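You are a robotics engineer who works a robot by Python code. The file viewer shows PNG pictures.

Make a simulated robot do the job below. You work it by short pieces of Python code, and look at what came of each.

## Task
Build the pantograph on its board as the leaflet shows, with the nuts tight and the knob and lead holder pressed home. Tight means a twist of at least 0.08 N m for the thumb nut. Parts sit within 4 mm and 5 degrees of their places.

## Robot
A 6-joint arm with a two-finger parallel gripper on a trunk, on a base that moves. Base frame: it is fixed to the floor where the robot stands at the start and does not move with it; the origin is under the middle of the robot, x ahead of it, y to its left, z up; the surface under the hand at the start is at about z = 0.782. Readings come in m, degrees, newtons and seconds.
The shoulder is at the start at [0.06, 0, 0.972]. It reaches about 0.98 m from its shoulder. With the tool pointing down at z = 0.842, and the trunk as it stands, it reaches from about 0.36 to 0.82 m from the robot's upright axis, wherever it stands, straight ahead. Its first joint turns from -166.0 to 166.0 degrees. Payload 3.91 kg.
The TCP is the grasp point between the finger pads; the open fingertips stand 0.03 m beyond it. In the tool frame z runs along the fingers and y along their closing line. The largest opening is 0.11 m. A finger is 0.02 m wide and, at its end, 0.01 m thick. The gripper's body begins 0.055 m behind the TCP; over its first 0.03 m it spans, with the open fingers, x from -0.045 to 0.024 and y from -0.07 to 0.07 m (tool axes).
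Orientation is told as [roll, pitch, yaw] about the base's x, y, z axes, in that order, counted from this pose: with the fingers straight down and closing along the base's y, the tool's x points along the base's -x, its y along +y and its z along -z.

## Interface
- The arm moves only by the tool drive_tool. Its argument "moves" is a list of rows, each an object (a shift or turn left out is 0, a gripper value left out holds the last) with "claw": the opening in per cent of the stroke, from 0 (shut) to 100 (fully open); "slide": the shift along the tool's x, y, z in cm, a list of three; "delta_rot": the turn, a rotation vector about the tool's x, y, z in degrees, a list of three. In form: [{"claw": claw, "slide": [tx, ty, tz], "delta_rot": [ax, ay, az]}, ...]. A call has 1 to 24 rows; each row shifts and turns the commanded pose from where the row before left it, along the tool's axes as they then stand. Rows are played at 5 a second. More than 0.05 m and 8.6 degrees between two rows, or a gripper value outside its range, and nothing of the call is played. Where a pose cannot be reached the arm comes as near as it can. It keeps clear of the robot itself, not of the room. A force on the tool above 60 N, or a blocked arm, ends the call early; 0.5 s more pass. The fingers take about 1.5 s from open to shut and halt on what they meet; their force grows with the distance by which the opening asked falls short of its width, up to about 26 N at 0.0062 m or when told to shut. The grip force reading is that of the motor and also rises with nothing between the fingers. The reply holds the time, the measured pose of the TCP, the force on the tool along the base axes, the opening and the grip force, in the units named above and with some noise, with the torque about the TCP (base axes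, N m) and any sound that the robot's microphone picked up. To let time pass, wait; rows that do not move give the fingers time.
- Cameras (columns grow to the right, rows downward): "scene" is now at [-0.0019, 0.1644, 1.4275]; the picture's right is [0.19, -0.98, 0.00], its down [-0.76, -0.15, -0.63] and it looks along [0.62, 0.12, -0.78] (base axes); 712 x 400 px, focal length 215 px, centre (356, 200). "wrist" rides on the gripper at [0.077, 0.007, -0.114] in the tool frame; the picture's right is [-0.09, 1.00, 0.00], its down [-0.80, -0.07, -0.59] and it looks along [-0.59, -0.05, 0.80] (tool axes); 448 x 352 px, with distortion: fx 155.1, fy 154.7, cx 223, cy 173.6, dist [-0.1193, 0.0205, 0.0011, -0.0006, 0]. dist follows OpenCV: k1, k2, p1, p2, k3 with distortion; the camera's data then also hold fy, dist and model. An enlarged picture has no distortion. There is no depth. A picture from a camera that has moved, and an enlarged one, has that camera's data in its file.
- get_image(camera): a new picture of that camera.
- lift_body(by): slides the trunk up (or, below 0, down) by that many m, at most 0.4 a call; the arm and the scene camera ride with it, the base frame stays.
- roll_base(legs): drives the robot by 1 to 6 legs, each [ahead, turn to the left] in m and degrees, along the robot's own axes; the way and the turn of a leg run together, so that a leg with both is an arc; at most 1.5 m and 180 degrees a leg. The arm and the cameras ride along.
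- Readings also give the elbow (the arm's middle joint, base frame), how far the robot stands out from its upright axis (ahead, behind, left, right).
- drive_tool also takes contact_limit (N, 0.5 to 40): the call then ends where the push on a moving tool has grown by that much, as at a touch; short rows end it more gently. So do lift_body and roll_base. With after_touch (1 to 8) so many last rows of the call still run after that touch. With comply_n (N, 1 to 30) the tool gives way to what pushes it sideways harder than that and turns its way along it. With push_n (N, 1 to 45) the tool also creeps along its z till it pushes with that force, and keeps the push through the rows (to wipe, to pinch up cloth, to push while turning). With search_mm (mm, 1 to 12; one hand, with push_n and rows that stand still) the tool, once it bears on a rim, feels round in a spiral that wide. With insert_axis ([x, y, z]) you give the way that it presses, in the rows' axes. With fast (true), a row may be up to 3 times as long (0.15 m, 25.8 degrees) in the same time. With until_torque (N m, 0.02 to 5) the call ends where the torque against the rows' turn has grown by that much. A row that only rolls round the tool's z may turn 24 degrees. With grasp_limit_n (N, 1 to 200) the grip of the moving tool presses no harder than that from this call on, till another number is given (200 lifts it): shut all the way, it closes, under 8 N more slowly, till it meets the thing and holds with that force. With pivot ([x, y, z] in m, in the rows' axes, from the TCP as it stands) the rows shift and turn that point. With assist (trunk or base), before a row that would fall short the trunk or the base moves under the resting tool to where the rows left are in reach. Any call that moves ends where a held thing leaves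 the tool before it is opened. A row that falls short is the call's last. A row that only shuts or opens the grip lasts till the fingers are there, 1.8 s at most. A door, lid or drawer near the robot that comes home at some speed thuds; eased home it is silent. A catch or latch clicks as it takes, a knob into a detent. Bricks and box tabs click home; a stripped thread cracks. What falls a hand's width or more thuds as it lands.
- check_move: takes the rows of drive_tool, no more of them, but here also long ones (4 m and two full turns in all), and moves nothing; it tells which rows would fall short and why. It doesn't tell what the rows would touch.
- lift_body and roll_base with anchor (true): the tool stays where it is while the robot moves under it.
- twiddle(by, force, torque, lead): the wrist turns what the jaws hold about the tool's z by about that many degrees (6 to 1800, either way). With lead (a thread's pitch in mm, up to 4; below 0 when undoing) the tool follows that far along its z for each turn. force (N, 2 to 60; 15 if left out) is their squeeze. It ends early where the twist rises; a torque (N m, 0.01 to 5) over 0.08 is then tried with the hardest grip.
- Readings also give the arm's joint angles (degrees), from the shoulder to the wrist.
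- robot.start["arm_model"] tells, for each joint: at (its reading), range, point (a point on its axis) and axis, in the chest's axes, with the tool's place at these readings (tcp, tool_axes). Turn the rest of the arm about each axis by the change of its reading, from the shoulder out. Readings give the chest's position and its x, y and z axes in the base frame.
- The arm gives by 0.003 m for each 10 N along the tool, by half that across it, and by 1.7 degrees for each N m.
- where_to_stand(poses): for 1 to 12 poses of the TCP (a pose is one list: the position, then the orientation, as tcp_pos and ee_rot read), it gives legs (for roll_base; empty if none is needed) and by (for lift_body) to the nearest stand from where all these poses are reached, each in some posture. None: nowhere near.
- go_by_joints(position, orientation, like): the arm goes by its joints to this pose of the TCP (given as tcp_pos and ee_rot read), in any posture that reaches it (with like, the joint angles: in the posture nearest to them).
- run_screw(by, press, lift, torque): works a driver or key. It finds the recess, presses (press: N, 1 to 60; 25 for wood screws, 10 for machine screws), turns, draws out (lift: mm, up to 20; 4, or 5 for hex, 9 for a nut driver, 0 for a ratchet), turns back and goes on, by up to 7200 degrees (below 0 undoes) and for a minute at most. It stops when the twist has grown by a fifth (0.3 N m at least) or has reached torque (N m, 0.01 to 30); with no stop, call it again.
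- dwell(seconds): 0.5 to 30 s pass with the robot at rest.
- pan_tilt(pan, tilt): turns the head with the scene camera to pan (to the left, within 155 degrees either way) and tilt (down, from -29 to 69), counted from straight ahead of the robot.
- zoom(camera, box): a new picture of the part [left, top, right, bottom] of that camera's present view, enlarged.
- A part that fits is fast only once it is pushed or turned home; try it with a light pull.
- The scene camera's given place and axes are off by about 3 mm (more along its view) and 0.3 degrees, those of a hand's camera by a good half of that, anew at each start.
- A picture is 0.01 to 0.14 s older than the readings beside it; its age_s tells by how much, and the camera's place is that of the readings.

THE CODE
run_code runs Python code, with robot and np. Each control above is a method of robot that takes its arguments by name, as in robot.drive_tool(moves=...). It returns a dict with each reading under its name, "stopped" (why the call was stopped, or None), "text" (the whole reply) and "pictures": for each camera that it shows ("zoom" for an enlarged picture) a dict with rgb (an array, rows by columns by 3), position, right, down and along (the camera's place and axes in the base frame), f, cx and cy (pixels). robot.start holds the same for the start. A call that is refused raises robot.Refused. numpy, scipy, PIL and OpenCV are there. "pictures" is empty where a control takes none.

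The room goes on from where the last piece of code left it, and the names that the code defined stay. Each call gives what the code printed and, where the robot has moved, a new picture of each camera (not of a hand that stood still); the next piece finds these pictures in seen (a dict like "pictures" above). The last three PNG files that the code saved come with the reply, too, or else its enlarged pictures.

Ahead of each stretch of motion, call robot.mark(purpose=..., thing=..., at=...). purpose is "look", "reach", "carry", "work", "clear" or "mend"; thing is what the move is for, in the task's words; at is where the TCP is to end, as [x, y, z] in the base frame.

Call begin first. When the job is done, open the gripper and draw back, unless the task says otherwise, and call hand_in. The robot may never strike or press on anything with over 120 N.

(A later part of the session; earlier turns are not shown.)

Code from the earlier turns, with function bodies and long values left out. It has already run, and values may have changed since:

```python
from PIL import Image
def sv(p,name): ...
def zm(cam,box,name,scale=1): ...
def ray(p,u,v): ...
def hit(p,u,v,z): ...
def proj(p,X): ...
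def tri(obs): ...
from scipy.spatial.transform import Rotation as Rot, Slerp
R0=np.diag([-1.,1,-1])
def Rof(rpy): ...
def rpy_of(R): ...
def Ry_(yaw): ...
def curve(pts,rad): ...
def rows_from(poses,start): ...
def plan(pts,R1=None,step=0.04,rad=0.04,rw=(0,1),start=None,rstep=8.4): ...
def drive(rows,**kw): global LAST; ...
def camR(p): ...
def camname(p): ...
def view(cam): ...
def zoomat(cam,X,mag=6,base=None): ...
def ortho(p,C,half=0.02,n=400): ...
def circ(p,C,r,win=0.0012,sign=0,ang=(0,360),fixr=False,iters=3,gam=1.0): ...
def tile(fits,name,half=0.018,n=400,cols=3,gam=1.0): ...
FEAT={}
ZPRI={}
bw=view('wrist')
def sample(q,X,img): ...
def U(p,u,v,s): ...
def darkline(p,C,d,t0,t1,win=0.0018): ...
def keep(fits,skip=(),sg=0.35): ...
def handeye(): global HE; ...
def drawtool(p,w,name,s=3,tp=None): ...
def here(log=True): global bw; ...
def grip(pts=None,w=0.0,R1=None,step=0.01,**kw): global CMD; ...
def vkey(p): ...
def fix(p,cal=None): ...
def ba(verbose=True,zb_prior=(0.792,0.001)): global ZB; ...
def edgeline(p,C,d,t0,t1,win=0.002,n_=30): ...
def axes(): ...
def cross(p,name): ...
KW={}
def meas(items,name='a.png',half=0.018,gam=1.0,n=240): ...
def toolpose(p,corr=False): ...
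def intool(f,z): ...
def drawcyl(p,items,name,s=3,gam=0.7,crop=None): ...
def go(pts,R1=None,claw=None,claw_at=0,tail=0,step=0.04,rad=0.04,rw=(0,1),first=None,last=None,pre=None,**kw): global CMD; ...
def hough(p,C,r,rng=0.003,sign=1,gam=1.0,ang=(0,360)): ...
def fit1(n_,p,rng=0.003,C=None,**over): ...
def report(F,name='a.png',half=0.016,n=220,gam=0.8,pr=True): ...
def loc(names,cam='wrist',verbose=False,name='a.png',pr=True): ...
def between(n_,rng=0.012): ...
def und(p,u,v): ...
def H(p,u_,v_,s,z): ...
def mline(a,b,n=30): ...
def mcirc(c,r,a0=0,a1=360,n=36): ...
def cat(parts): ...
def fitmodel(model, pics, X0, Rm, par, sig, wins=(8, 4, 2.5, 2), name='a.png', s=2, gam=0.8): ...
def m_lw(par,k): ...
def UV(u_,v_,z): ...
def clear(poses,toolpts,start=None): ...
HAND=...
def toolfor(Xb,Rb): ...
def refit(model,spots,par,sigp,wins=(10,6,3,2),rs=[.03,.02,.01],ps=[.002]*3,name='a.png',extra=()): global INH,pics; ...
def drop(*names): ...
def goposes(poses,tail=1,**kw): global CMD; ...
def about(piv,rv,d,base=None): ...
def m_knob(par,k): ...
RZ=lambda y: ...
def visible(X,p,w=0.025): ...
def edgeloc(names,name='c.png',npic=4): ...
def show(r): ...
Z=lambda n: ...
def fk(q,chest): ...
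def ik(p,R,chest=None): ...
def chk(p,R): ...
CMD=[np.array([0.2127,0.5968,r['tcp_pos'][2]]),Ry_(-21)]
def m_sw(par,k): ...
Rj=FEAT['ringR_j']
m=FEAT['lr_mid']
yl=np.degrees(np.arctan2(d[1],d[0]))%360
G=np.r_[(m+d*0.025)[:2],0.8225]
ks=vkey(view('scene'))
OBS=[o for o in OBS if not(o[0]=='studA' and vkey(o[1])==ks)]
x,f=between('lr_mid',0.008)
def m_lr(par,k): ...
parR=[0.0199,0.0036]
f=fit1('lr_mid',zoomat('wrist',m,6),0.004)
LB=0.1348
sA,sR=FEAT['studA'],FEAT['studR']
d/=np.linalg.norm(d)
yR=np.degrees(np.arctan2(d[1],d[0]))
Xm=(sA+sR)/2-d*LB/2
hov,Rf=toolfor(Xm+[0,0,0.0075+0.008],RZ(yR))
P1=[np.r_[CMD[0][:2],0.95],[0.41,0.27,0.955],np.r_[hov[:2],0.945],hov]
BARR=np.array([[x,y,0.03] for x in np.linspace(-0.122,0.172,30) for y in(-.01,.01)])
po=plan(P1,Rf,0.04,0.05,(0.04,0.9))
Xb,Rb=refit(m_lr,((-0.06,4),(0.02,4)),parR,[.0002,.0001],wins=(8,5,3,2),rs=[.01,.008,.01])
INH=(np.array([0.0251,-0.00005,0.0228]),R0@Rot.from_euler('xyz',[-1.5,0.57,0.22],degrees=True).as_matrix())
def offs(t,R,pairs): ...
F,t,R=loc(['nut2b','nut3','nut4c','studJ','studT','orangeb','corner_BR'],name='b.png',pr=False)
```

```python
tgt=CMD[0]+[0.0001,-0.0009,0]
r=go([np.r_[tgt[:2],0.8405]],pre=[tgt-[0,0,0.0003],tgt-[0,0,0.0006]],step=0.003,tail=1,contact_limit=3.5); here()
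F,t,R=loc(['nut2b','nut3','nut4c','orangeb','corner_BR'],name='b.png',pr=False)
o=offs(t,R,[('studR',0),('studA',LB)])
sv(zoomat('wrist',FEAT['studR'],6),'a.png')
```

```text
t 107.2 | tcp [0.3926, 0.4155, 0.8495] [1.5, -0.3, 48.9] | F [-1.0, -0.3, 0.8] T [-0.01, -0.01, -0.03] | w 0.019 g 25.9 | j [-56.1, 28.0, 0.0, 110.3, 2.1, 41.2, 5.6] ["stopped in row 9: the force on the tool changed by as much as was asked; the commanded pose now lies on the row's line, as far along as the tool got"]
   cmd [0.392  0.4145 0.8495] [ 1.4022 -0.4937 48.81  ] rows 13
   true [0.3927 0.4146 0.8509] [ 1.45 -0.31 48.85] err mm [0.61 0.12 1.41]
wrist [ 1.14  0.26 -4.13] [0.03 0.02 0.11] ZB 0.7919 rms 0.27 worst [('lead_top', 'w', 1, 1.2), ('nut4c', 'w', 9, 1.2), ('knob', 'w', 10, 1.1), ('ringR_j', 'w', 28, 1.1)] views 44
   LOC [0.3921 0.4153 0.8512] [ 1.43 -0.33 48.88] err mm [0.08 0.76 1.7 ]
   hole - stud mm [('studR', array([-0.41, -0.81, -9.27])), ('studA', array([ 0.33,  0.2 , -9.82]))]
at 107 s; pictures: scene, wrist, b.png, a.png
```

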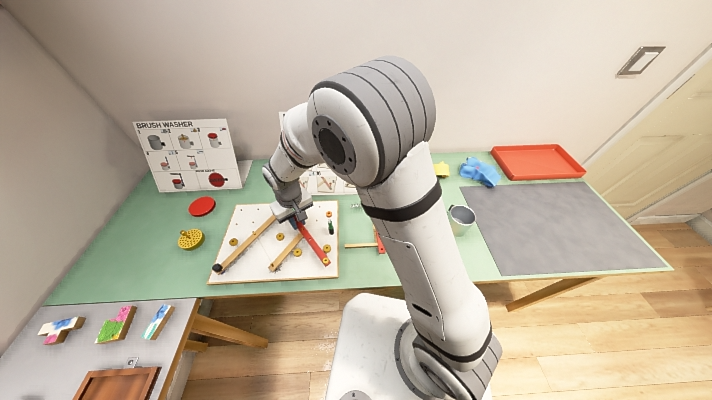

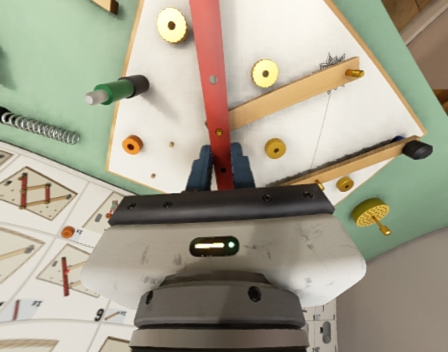

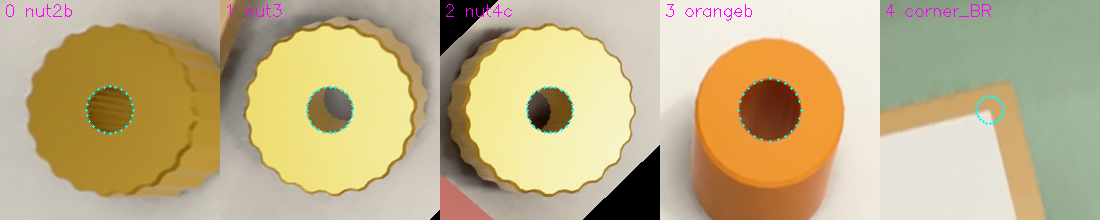

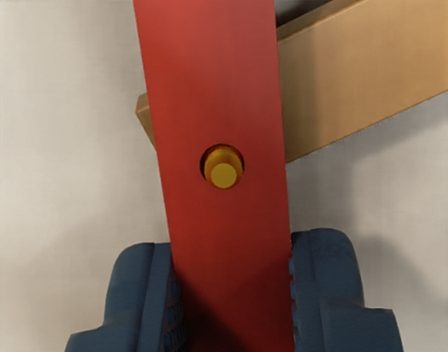

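```python
INH0=INH
def m_lr2(par,k):
    W,rh=par
    return cat([mcirc([s,0,0],rh) for s in(-LB/3,LB/3)]+[mcirc([0,0,0],rh,90,270,18)]+[mline([a,s*W/2,0],[b,s*W/2,0],n) for s in(-1,1) for a,b,n in[(-0.088,0.008,60),(0.05,0.068,10)]])
Xb,Rb=refit(m_lr2,((-0.06,4),(0.02,4)),[0.01995,0.00353],[.00003,.00003],wins=(10,6,3,2),rs=[.01,.05,.01])
print('R off',(Xb-Rb[:,2]*0.0075-FEAT['studR'])*1e3,'A off',(Xb+Rb@[LB,0,-0.0075]-FEAT['studA'])*1e3)
p=zoomat('scene',Rj+[0,0,0.02],6); e=Xb+Rb@[-LB,0,0.002]
drawcyl(p,[(e,0.0095,(0,0,255)),(FEAT['studA'],0.002,(0,0,255)),(FEAT['studT'],0.002,(0,0,255)),(FEAT['studJ'],0.002,(0,0,255))],'b.png',s=2);
```

```text
fit dpos [-0.09  0.    0.13] drot [-0.07  0.02 -0.04] par [19.95  3.53] | sd [0.04 0.02 0.14] [0.54 0.14 0.02] | n 204 med px 0.13
   in hand [ 0.0252 -0.      0.0227] [-1.57  0.59  0.18] | world [0.3753 0.3967 0.8284] [-0.14  0.26 49.07]
R off [-0.4597 -0.8811 -9.1405] A off [ 0.3552  0.0631 -9.7456]
at 107 s; pictures: a.png, b.png
```

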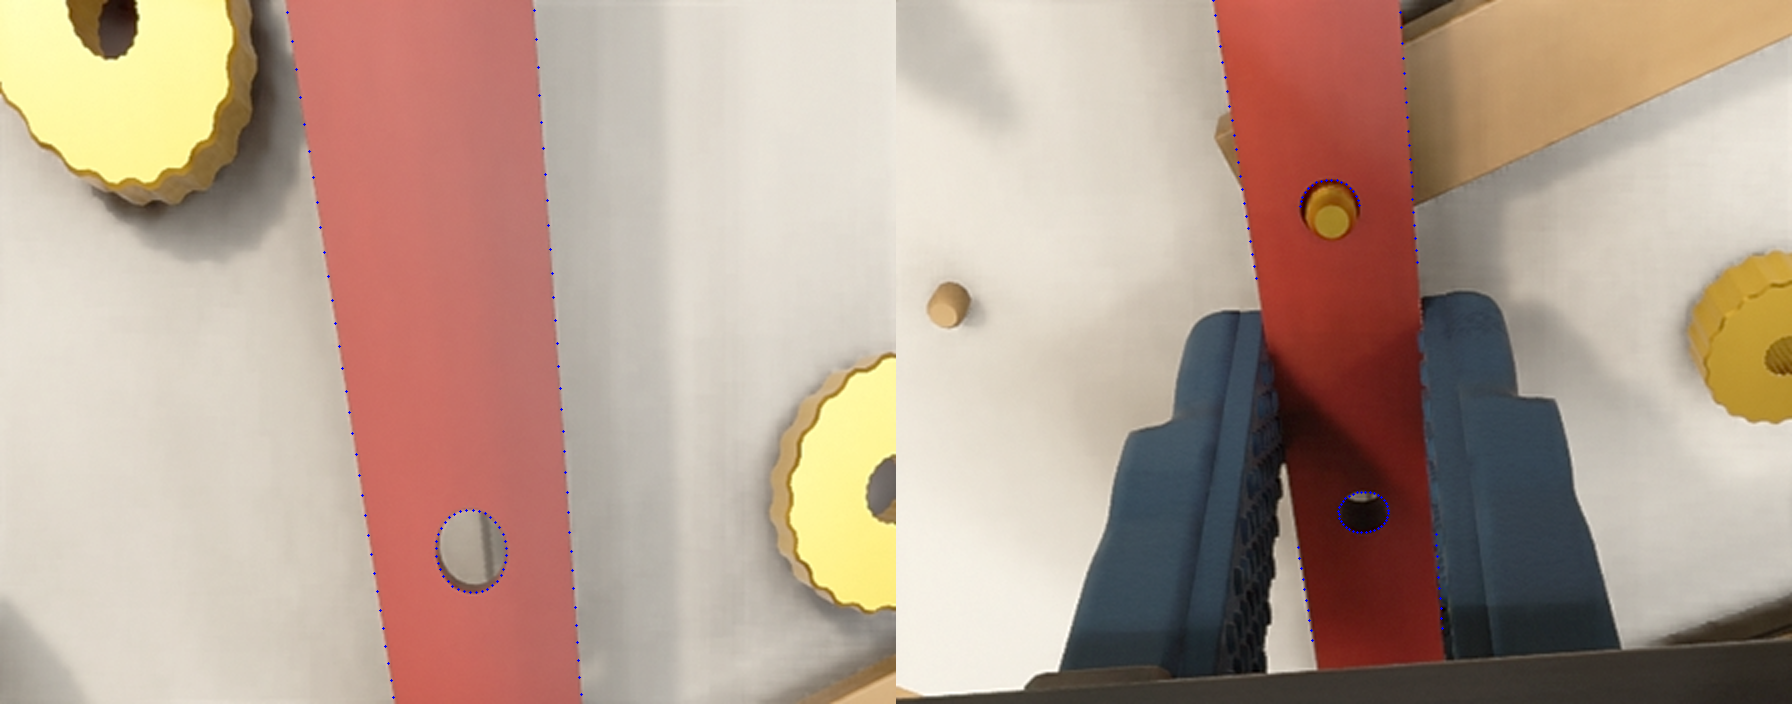

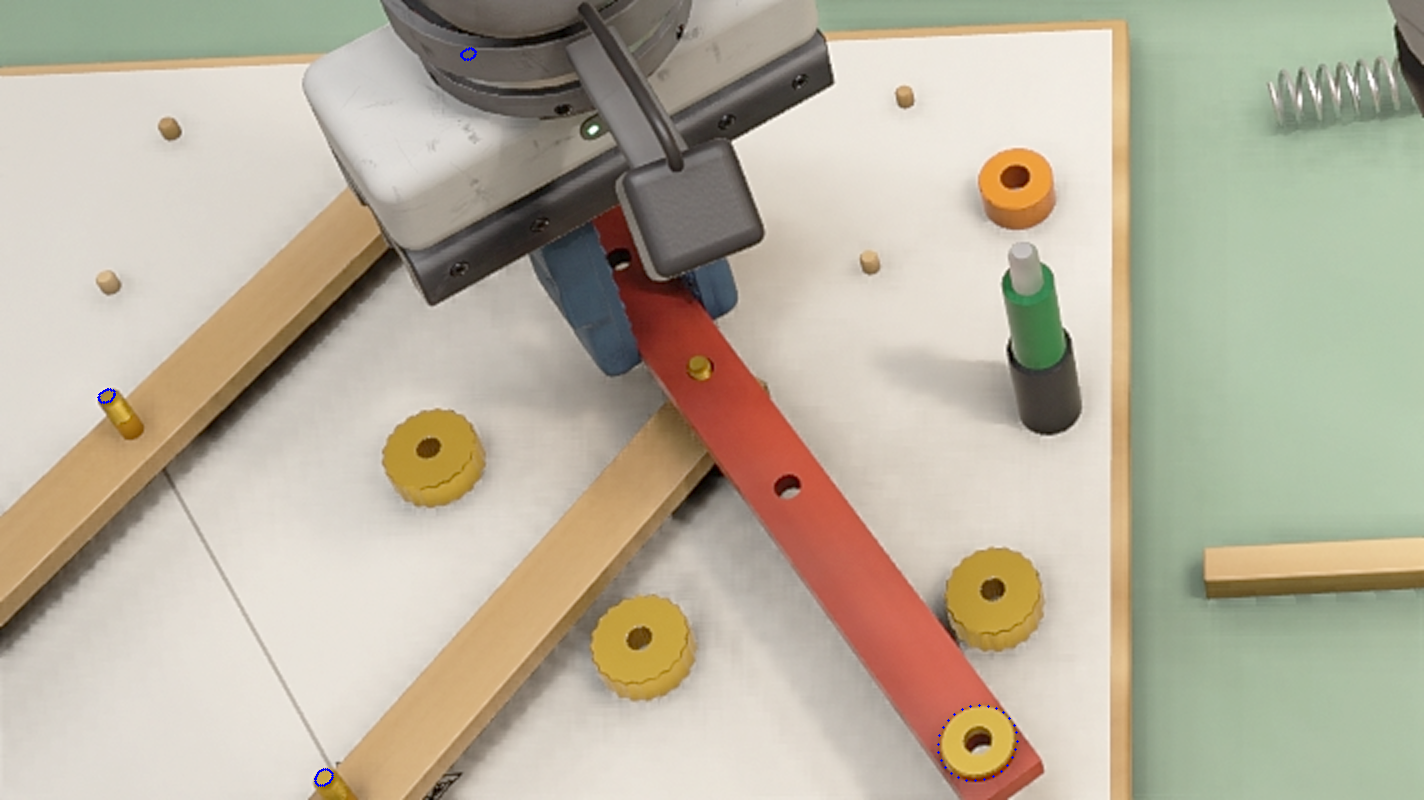

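```python
CMD[0][2]=0.8505
tgt=CMD[0]+[0.0002,0.0005,0]
r=go([np.r_[tgt[:2],0.8395]],pre=[tgt],step=0.0025,tail=1,contact_limit=6); here()
F,t,R=loc(['nut2b','nut3','nut4c','orangeb','corner_BR'],name='b.png',pr=False)
Xb,Rb=refit(m_lr2,((-0.06,4),(0.02,4)),[0.01995,0.00353],[.00003,.00003],wins=(10,6,3,2),rs=[.01,.05,.01])
print('R off',(Xb-Rb[:,2]*0.0075-FEAT['studR'])*1e3,'A off',(Xb+Rb@[LB,0,-0.0075]-FEAT['studA'])*1e3)
```

```text
t 108.7 | tcp [0.391, 0.4155, 0.8501] [1.3, -0.3, 48.9] | F [-0.1, -0.1, 0.4] T [-0.01, -0.04, 0.0] | w 0.019 g 25.4 | j [-56.2, 28.0, 0.0, 110.4, 2.1, 41.0, 5.7] ["stopped in row 5: the force on the tool changed by as much as was asked; the commanded pose now lies on the row's line, as far along as the tool got"]
   cmd [0.3922 0.415  0.8501] [ 1.4022 -0.4937 48.81  ] rows 9
   true [0.3903 0.4146 0.8508] [ 1.44 -0.37 48.94] err mm [-1.98 -0.43  0.69]
wrist [ 1.1   0.27 -4.09] [0.03 0.02 0.11] ZB 0.7919 rms 0.28 worst [('nut4c', 'w', 9, 1.2), ('lead_top', 'w', 1, 1.2), ('knob', 'w', 10, 1.1), ('ringR_j', 'w', 28, 1.0)] views 45
   LOC [0.3912 0.4152 0.8506] [ 1.42 -0.41 48.9 ] err mm [-1.06  0.23  0.47]
   fit dpos [ 0.11 -0.05  0.56] drot [-0.03  0.95 -0.04] par [19.94  3.51] | sd [0.04 0.02 0.15] [0.55 0.15 0.02] | n 203 med px 0.14
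   in hand [ 0.0251 -0.0001  0.0221] [-1.6   1.54  0.12] | world [0.3745 0.3968 0.8283] [-0.18  1.13 49.05]
R off [-1.315  -0.8916 -9.2431] A off [ -0.4588   0.0102 -11.8913]
at 109 s; pictures: scene, wrist, b.png, a.png
```

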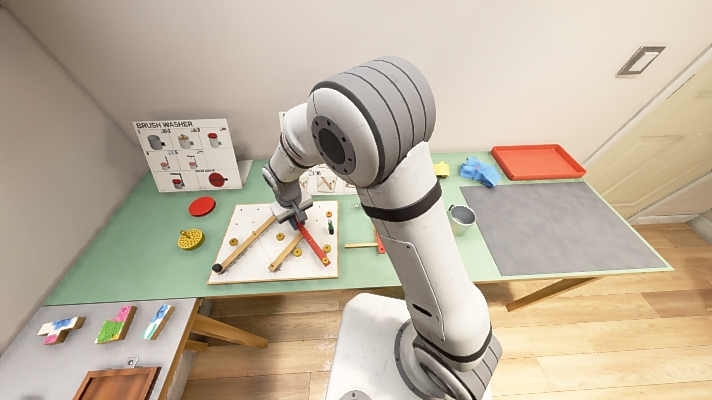

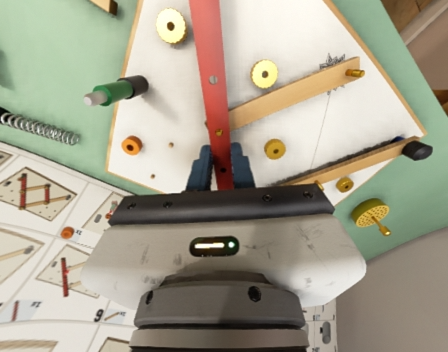

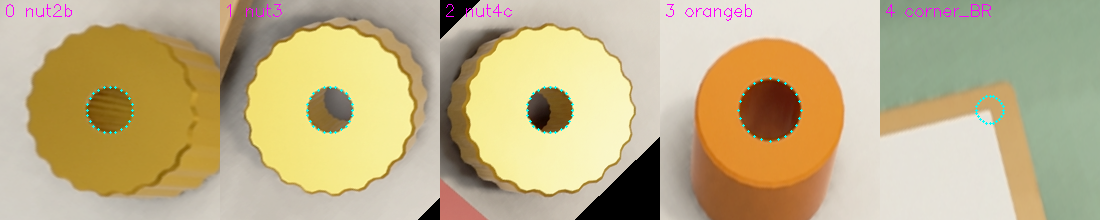

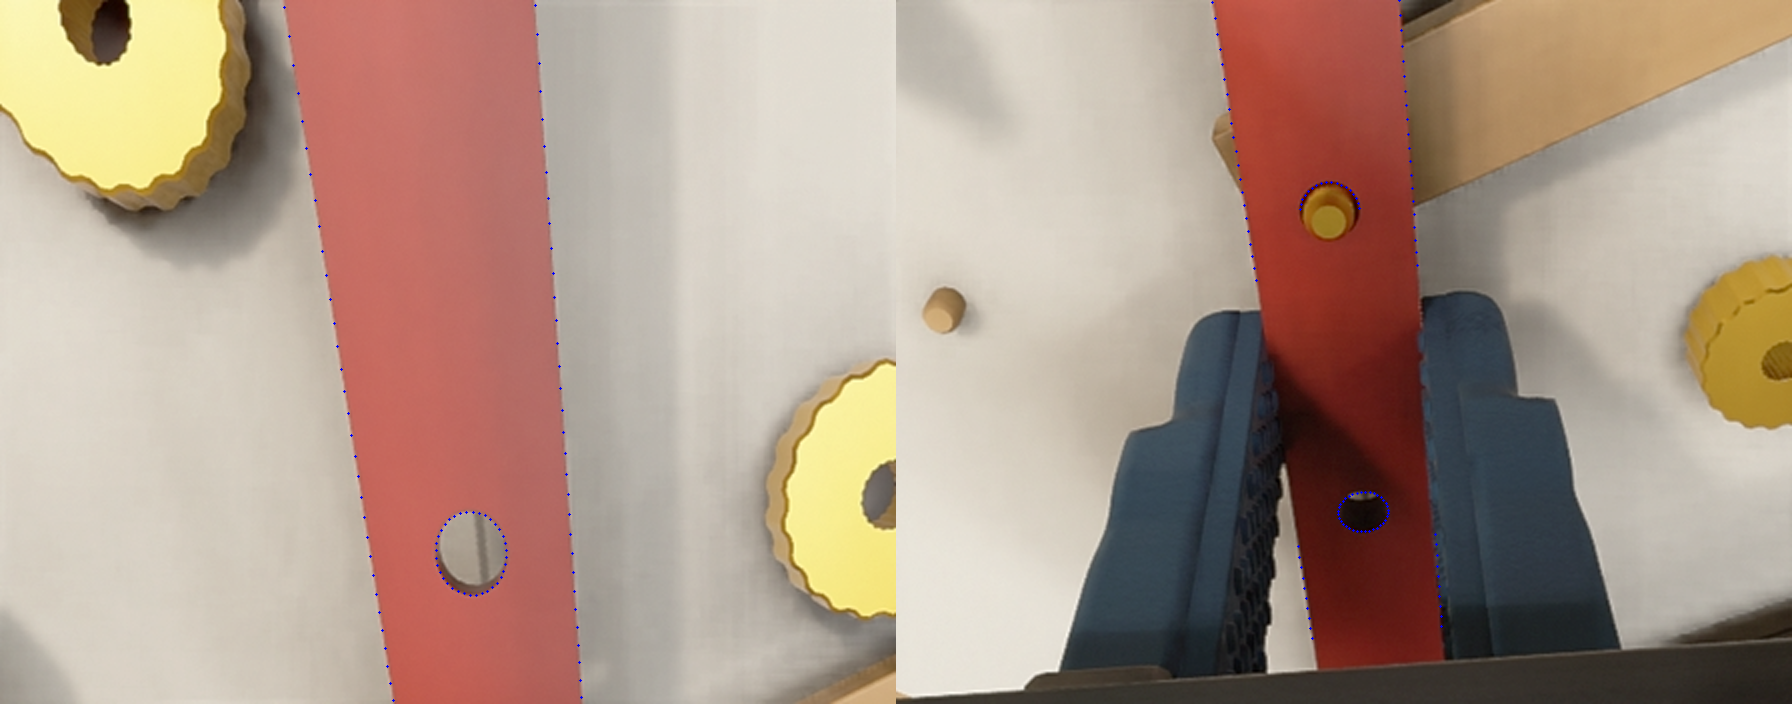

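```python
def studoff(k,Xh):
    f=fit1(k,zoomat('wrist',FEAT[k],6),0.0018); print('   ',k,'now',f['C'],round(f['r']*1e3,2),'stud - hole mm',((f['C']-Xh)*1e3).round(2)); return f['C']-Xh
so=studoff('studR',Xb)
tgt=CMD[0]+[0.0003,0.0006,0.001]
r=go([tgt],step=0.003,tail=2); here()
F,t,R=loc(['nut2b','nut3','nut4c','orangeb','corner_BR'],name='b.png',pr=False)
Xb,Rb=refit(m_lr2,((-0.06,4),(0.02,4)),[0.01995,0.00353],[.00003,.00003],wins=(6,3,2),rs=[.01,.02,.01])
so=studoff('studR',Xb)
```

```text
studR now [0.375  0.3971 0.83  ] 2.02 stud - hole mm [0.55 0.37 1.74]
t 109.3 | tcp [0.3928, 0.4159, 0.8522] [1.3, -0.3, 48.9] | F [-0.6, 0.2, -0.5] T [-0.01, 0.01, 0.01] | w 0.019 g 25.5 | j [-56.1, 27.9, 0.0, 110.2, 2.1, 41.3, 5.7] ['mean force: [-0.52, 0.16, -0.53]']
   cmd [0.3925 0.4156 0.8511] [ 1.4022 -0.4937 48.81  ] rows 3
   true [0.3929 0.4142 0.852 ] [ 1.49 -0.38 48.8 ] err mm [ 0.39 -1.38  0.9 ]
wrist [ 1.15  0.29 -4.06] [0.03 0.02 0.11] ZB 0.7919 rms 0.28 worst [('nut4c', 'w', 9, 1.2), ('lead_top', 'w', 1, 1.2), ('knob', 'w', 10, 1.1), ('ringR_j', 'w', 28, 1.0)] views 46
   LOC [0.3924 0.4154 0.8525] [ 1.46 -0.41 48.87] err mm [-0.14 -0.22  1.38]
   fit dpos [ 0.03  0.04 -0.05] drot [ 0.1  -0.01 -0.  ] par [19.94  3.52] | sd [0.04 0.02 0.14] [0.54 0.14 0.02] | n 206 med px 0.12
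   in hand [ 0.025  -0.      0.0222] [-1.5   1.53  0.11] | world [0.3756 0.397  0.8301] [-0.05  1.11 49.02]
    studR now [0.3751 0.3972 0.83  ] 2.03 stud - hole mm [-0.53  0.21 -0.15]
at 109 s; pictures: scene, wrist, b.png, a.png
```

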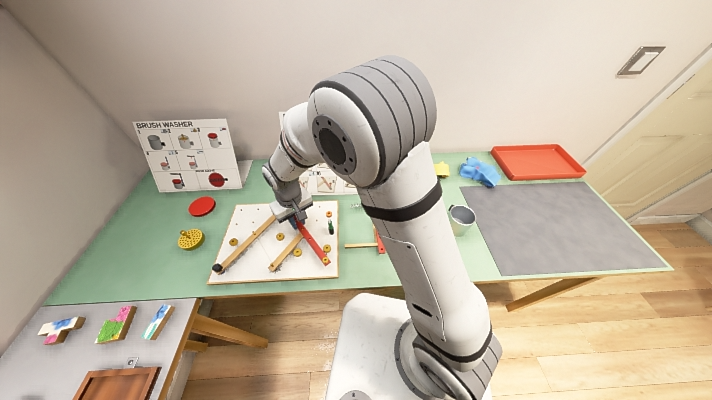

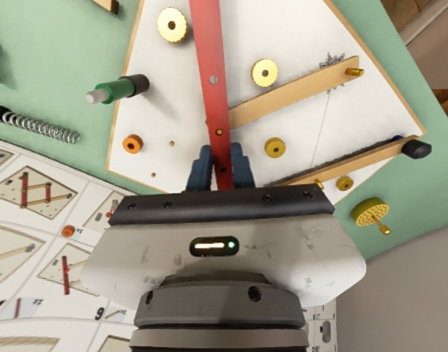

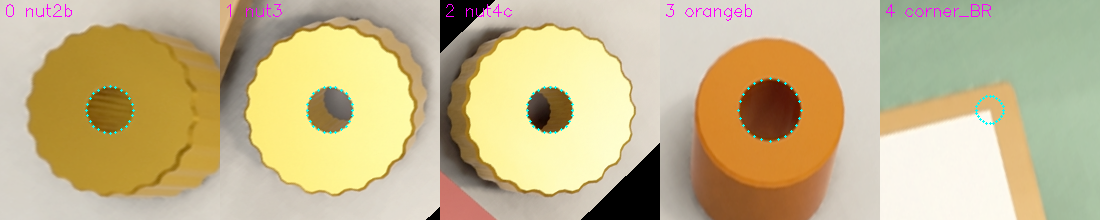

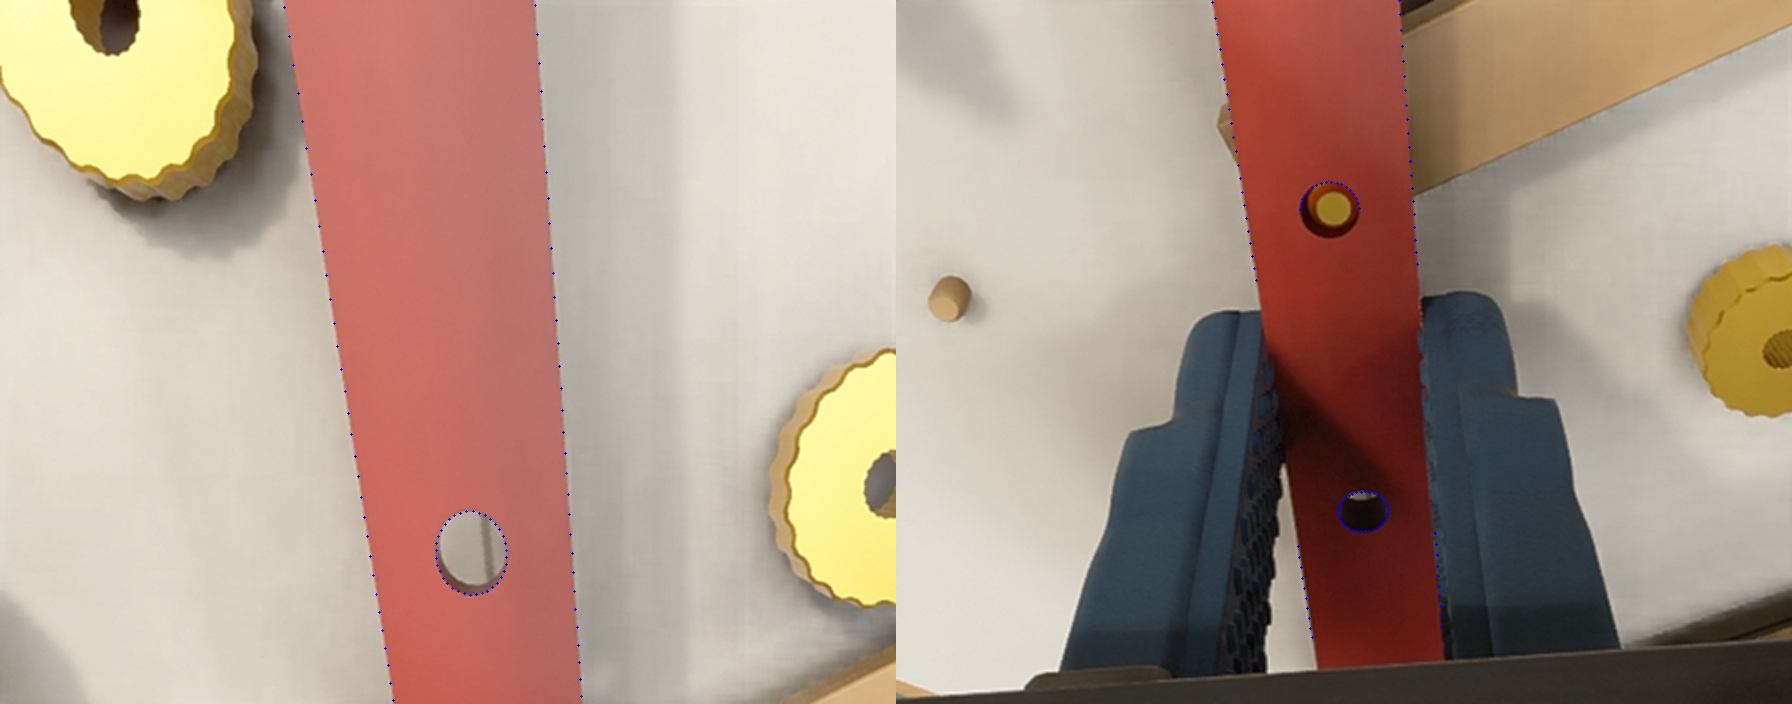

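```python
tgt=CMD[0]+[-0.0003,0.0001,0]
r=go([np.r_[tgt[:2],0.8395]],pre=[tgt],step=0.002,tail=1,contact_limit=4); here()
F,t,R=loc(['nut2b','nut3','nut4c','orangeb','corner_BR'],name='b.png',pr=False)
Xb,Rb=refit(m_lr2,((-0.06,4),(0.02,4)),[0.01995,0.00353],[.00003,.00003],wins=(6,3,2),rs=[.01,.02,.01])
so=studoff('studR',Xb)
```

```text
t 110.7 | tcp [0.392, 0.4179, 0.8509] [1.4, -0.4, 48.8] | F [1.0, 0.0, 1.3] T [-0.02, -0.04, -0.01] | w 0.019 g 26.3 | j [-56.3, 28.1, 0.0, 110.3, 2.1, 41.1, 5.9] ["stopped in row 4: the force on the tool changed by as much as was asked; the commanded pose now lies on the row's line, as far along as the tool got"]
   cmd [0.3922 0.4157 0.8509] [ 1.4022 -0.4937 48.81  ] rows 10
   true [0.3913 0.4167 0.8511] [ 1.41 -0.31 48.77] err mm [-0.95  0.99  0.21]
wrist [ 1.14  0.27 -4.08] [0.02 0.02 0.11] ZB 0.7919 rms 0.28 worst [('nut4c', 'w', 9, 1.2), ('lead_top', 'w', 1, 1.2), ('knob', 'w', 10, 1.1), ('ringR_j', 'w', 28, 1.0)] views 47
   LOC [0.3912 0.4162 0.8509] [ 1.44 -0.34 48.81] err mm [-1.06  0.51 -0.03]
   fit dpos [-0.01  0.02  0.03] drot [ 0.13  0.08 -0.02] par [19.94  3.52] | sd [0.04 0.02 0.15] [0.54 0.14 0.02] | n 205 med px 0.12
   in hand [ 0.0251 -0.      0.0221] [-1.37  1.61  0.09] | world [0.3744 0.3978 0.8286] [ 0.07  1.26 48.94]
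    studR now [0.3749 0.3973 0.83  ] 2.02 stud - hole mm [ 0.56 -0.49  1.42]
at 111 s; pictures: scene, wrist, b.png, a.png
```

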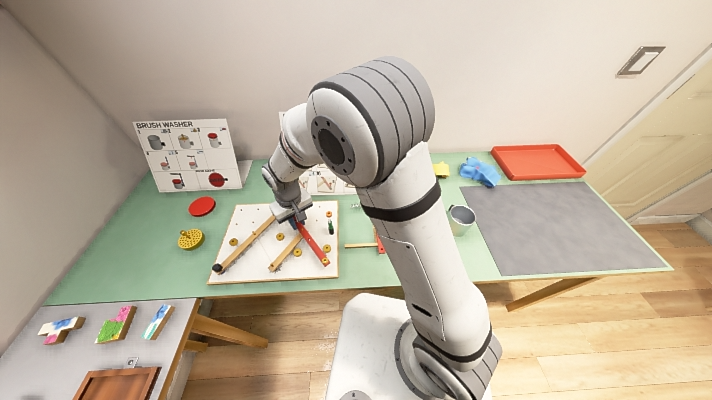

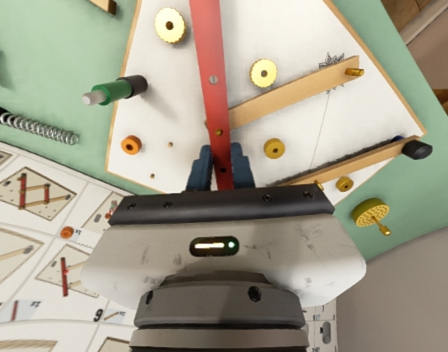

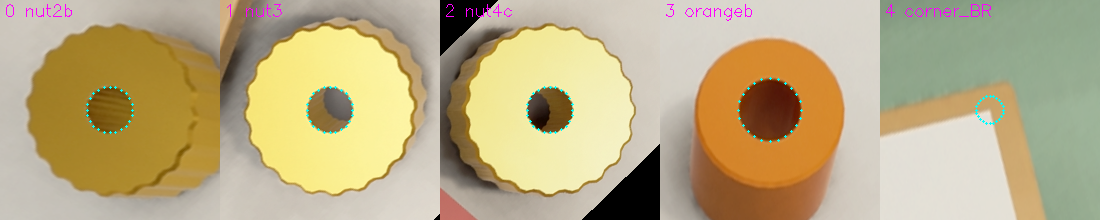

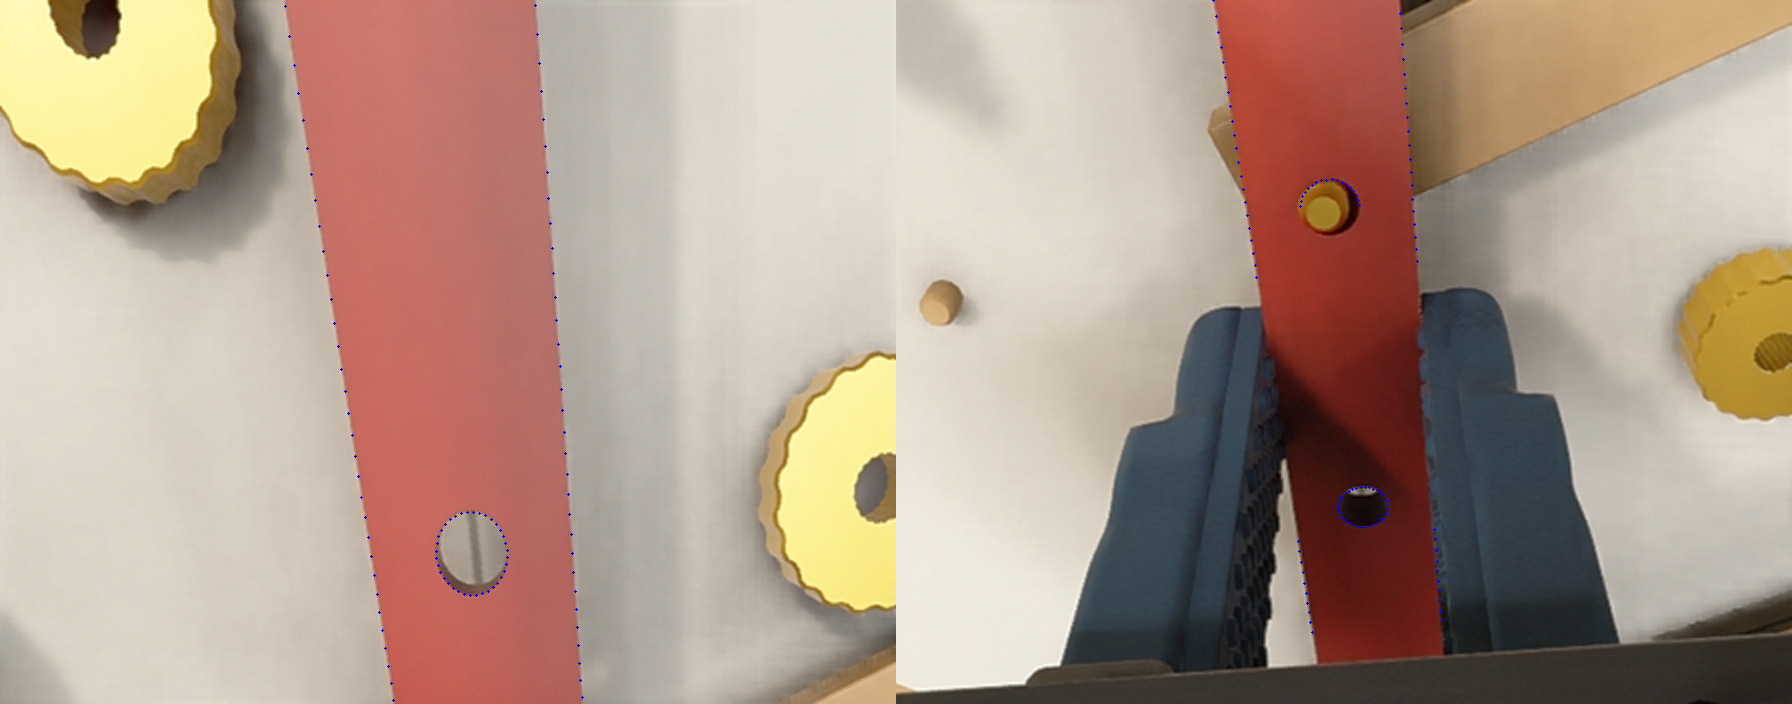

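```python
r=drive([{'slide':[0,-0.015,0]} for _ in range(5)]+Z(5),push_n=2.5); here()
F,t,R=loc(['nut2b','nut3','nut4c','orangeb','corner_BR'],name='b.png',pr=False)
Xb,Rb=refit(m_lr2,((-0.06,4),(0.02,4)),[0.01995,0.00353],[.00003,.00003],wins=(6,3,2),rs=[.01,.02,.01])
so=studoff('studR',Xb)
```

```text
t 113.0 | tcp [0.3911, 0.4174, 0.8467] [1.4, -0.4, 48.9] | F [0.4, 0.0, -0.9] T [0.02, -0.01, 0.0] | w 0.0191 g 26.6 | j [-56.3, 28.5, 0.0, 110.4, 2.1, 40.5, 5.8] ['mean force: [-0.23, -0.27, -0.34]']
   true [0.3915 0.4171 0.846 ] [ 1.43 -0.34 48.88] err mm [-0.77  1.37 -4.86]
wrist [ 1.14  0.25 -4.12] [0.02 0.02 0.11] ZB 0.7919 rms 0.28 worst [('nut4c', 'w', 9, 1.2), ('lead_top', 'w', 1, 1.2), ('knob', 'w', 10, 1.1), ('ringR_j', 'w', 28, 1.0)] views 48
   LOC [0.3913 0.4161 0.8462] [ 1.42 -0.35 48.88] err mm [-1.    0.37 -4.72]
   fit dpos [-0.05  0.01  0.02] drot [-0.1  -0.02 -0.01] par [19.94  3.52] | sd [0.04 0.02 0.14] [0.54 0.14 0.02] | n 206 med px 0.1
   in hand [ 0.0251 -0.      0.0221] [-1.47  1.58  0.08] | world [0.3744 0.3976 0.8239] [-0.05  1.23 48.99]
    studR now [0.3749 0.3974 0.83  ] 2.01 stud - hole mm [ 0.51 -0.27  6.11]
at 113 s; pictures: scene, wrist, b.png, a.png
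```

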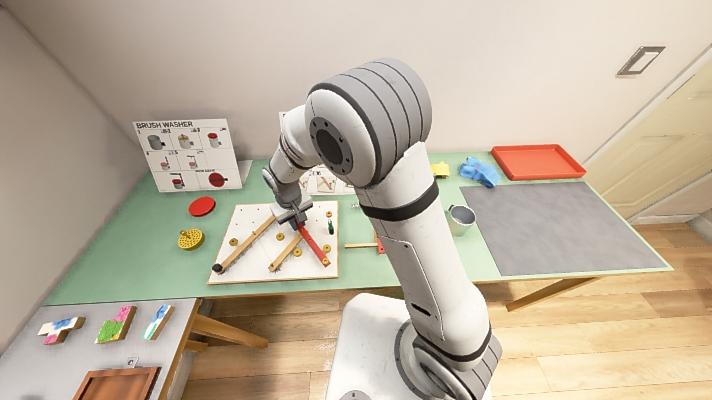

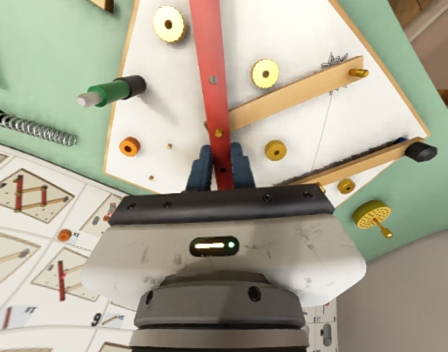

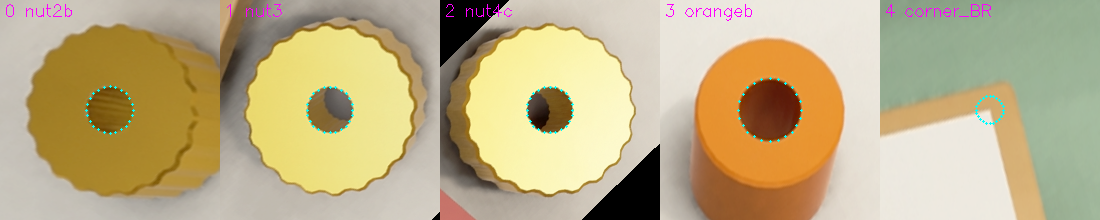

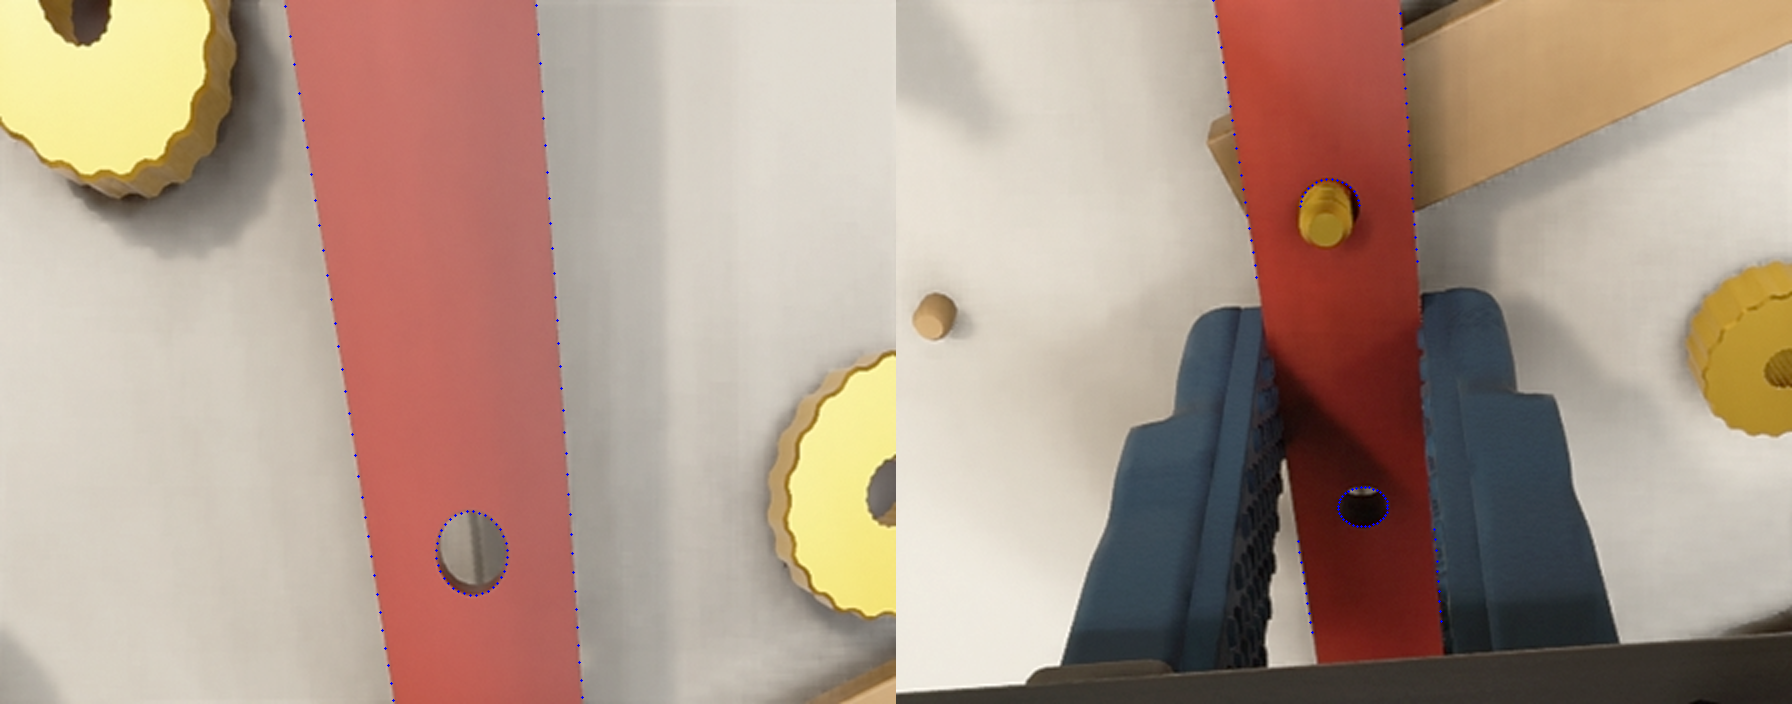

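```python
CMD[0]=np.array([0.3928,0.4152,0.8462])
piv=CMD[0]+CMD[1]@INH[0]; rv=Rb[:,1]*(-1.0)
r=goposes([about(piv,rv*f,[0,0,-dz]) for dz,f in[(.0012,.35),(.0026,.7),(.004,1),(.0052,1),(.0064,1)]],contact_limit=4); here()
F,t,R=loc(['nut2b','nut3','nut4c','orangeb','corner_BR'],name='b.png',pr=False)
Xb,Rb=refit(m_lr2,((-0.06,4),(0.02,4)),[0.01995,0.00353],[.00003,.00003],wins=(6,3,2),rs=[.01,.02,.01])
so=studoff('studR',Xb)
```

```text
t 114.8 | tcp [0.3916, 0.4162, 0.8416] [1.5, -1.2, 48.8] | F [-0.3, 0.2, 1.1] T [0.07, -0.09, 0.03] | w 0.0191 g 25.6 | j [-56.3, 28.5, 0.0, 111.2, 2.1, 38.9, 5.7] ["stopped in row 6: the force on the tool changed by as much as was asked; the commanded pose now lies on the row's line, as far along as the tool got"]
   cmd [0.3925 0.4149 0.8416] [ 1.4054 -1.4937 48.8109]
   true [0.3911 0.4156 0.842 ] [ 1.43 -1.33 48.87] err mm [-1.46  0.73  0.4 ]
wrist [ 1.14  0.27 -4.13] [0.02 0.02 0.11] ZB 0.7919 rms 0.28 worst [('nut4c', 'w', 9, 1.2), ('lead_top', 'w', 1, 1.2), ('knob', 'w', 10, 1.1), ('ringR_j', 'w', 28, 1.0)] views 49
   LOC [0.391  0.4158 0.8428] [ 1.49 -1.32 48.88] err mm [-1.52  0.92  1.25]
   fit dpos [-0.02  0.02  0.2 ] drot [-0.04  0.02 -0.03] par [19.93  3.51] | sd [0.04 0.02 0.15] [0.54 0.15 0.02] | n 202 med px 0.13
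   in hand [0.0251 0.     0.0219] [-1.5   1.6   0.05] | world [0.3744 0.3977 0.8204] [-0.02  0.28 48.97]
    studR now [0.3748 0.3975 0.83  ] 2.01 stud - hole mm [ 0.4  -0.17  9.64]
at 115 s; pictures: scene, wrist, b.png, a.png
```

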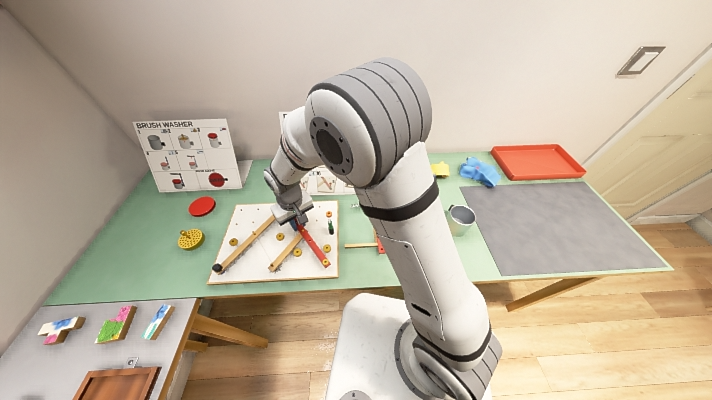

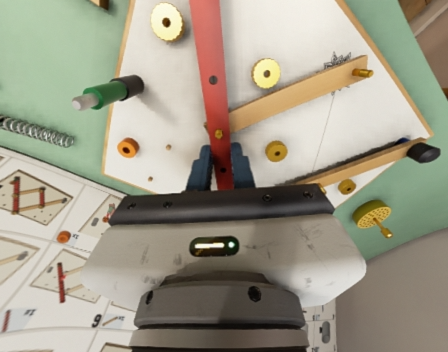

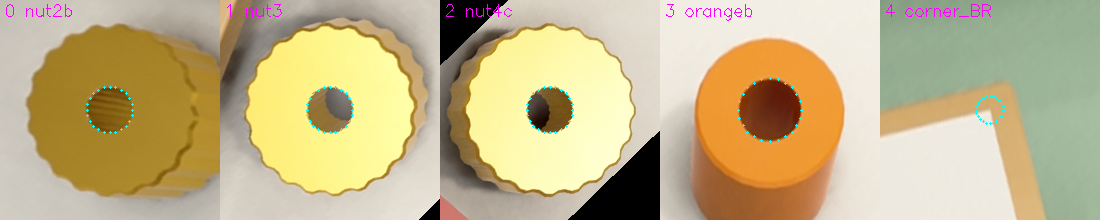

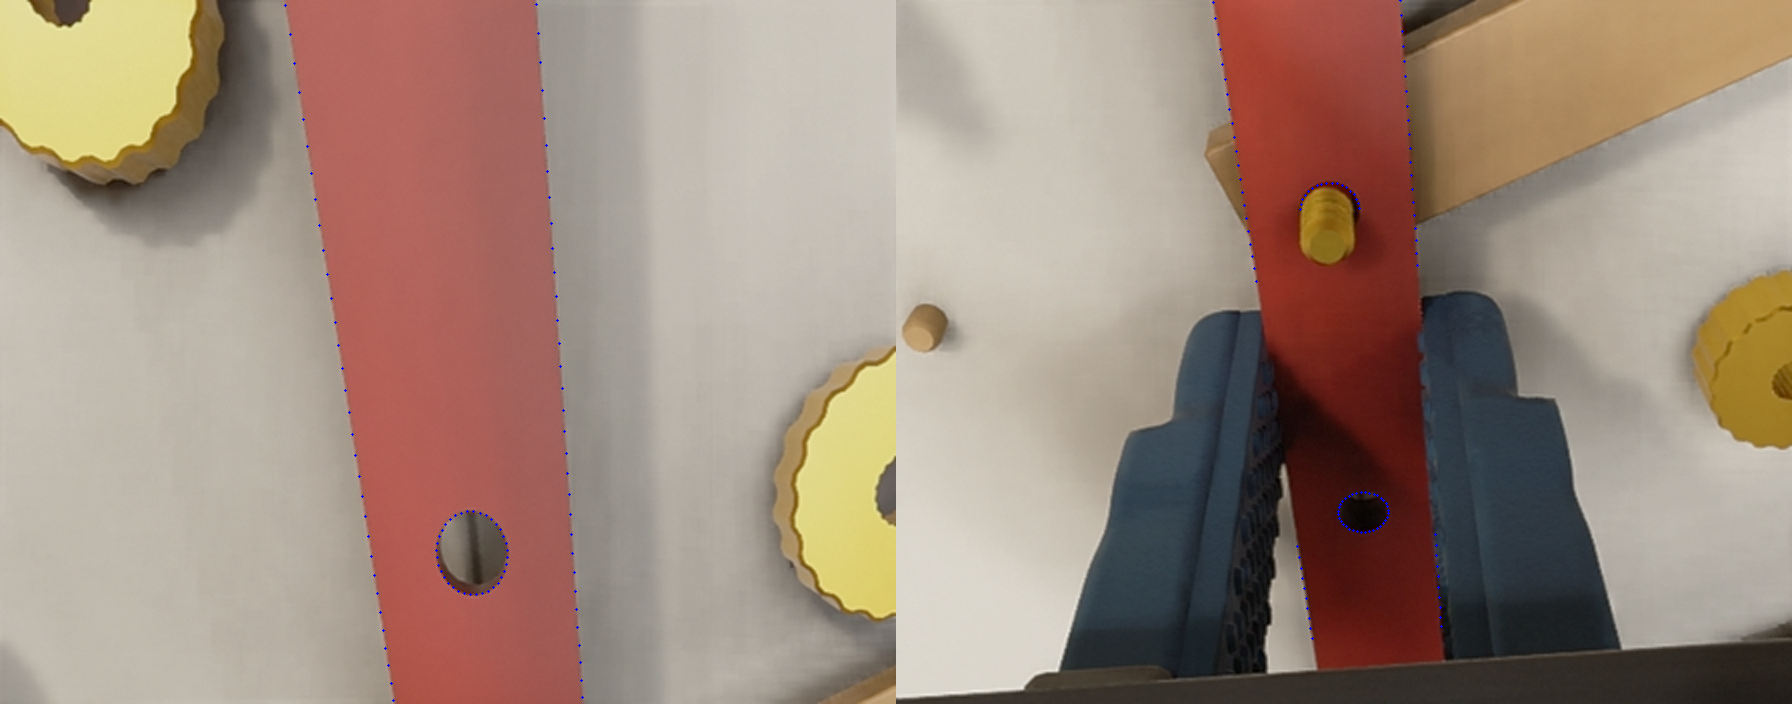

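```python
robot.mark(purpose='clear',thing='long red bar',at=list(CMD[0]))
r=grip(w=0.033); CMD[0]=np.array([0.392,0.4153,0.8422])
n_,f_=FEAT['sr_near'],FEAT['sr_far']; d=f_-n_; d[2]=0; d/=np.linalg.norm(d); ys=np.degrees(np.arctan2(d[1],d[0])); G=np.r_[(n_+d*0.095)[:2],0.8228]; print(n_,f_,ys,G)
robot.mark(purpose='reach',thing='short red bar',at=list(G))
P1=[np.r_[CMD[0][:2],0.925],np.r_[G[:2],0.925],G+[0,0,0.022]]
print(clear(plan(P1,ys,0.035,0.04,(0.12,0.9)),HAND))
r=go(P1,ys,step=0.035,rad=0.04,rw=(0.12,0.9),tail=1); here()
F,t,R=loc(['sr_far','sr_near','corner_FR','nut4c'],verbose=['sr_far','sr_near'],pr=False)
def renew(k,new):
    FEAT[new]=FEAT[k].copy(); KW[new]=KW.get(k,{})
    if k in ZPRI: ZPRI[new]=ZPRI[k]
for k in('studA','studJ','studR','studT'): renew(k,k+'2'); ZPRI[k+'2']=(0.0382,0.0002)
def scenefit(names,rng=0.0016,name='b.png'):
    F=[fit1(k,zoomat('scene',FEAT[k],6),rng) for k in names]; report(F,name); return F
loc(['nut1b','nut2b','nut3','nut4c','corner_FR','corner_BL','corner_paper_FL'],'scene',name='b.png',pr=False)
Fs=scenefit(['studA2','studJ2','studR2','studT2'])
Image.fromarray(zoomat('scene',[0.34,0.45,0.81],4.5)['rgb']).resize((1424,800),Image.LANCZOS).save('c.png')
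```

```text
t 115.3 | tcp [0.3917, 0.4162, 0.8413] [1.5, -1.2, 48.8] | F [0.3, -0.3, 0.5] T [0.02, -0.01, -0.06] | w 0.033 g 0.1 | j [-56.3, 28.5, 0.0, 111.2, 2.1, 38.8, 5.7] ['mean force: [0.16, 0.09, 0.59]']
[0.3676 0.1388 0.7999] [0.4986 0.1707 0.7998] 13.694036817373155 [0.4599 0.1613 0.8228]
{'wall': 0.333, 'leaflet': 0.125, 'rod': 0.132, 'cup': 0.172, 'lead': 0.023}
t 118.7 | tcp [0.4592, 0.1618, 0.8443] [-0.1, 0.2, 13.9] | F [0.3, -0.2, -0.1] T [0.02, -0.02, 0.0] | w 0.033 g 0.1 | j [-25.5, 16.7, 0.0, 131.6, -0.2, 31.9, 11.6] []
   cmd [0.4599 0.1613 0.8448] [ 0.     0.    13.694] rows 15
   true [0.4598 0.1636 0.8439] [-0.16  0.17 14.07] err mm [-0.06  2.32 -0.89]
corner_FR out of view
wrist [ 1.08  0.25 -4.09] [0.03 0.03 0.11] ZB 0.7919 rms 0.28 worst [('nut4c', 'w', 9, 1.2), ('lead_top', 'w', 1, 1.2), ('knob', 'w', 10, 1.1), ('ringR_j', 'w', 28, 1.0)] views 50
  sr_far [0.4986 0.1708 0.7999] h 7.97
  sr_near [0.3678 0.1389 0.7995] h 7.64
   LOC [0.4592 0.1622 0.8441] [-0.16  0.2  14.06] err mm [-0.71  0.9  -0.67]
wrist [ 1.08  0.25 -4.09] [0.03 0.02 0.11] ZB 0.7919 rms 0.28 worst [('nut4c', 'w', 9, 1.2), ('lead_top', 'w', 1, 1.2), ('knob', 'w', 10, 1.1), ('ringR_j', 'w', 28, 1.0)] views 51
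0 studA2 s [0.464  0.4995 0.83  ] d [0.85 1.07] r 2.15 res 0.052
1 studJ2 s [0.3378 0.5477 0.8301] d [0.26 0.36] r 2.07 res 0.075
2 studR2 s [0.3749 0.3975 0.83  ] d [-0.81 -0.06] r 2.07 res 0.045
3 studT2 s [0.2491 0.4464 0.8302] d [-1.02  0.2 ] r 2.07 res 0.064
at 119 s; pictures: scene, wrist, a.png, b.png, c.png
```

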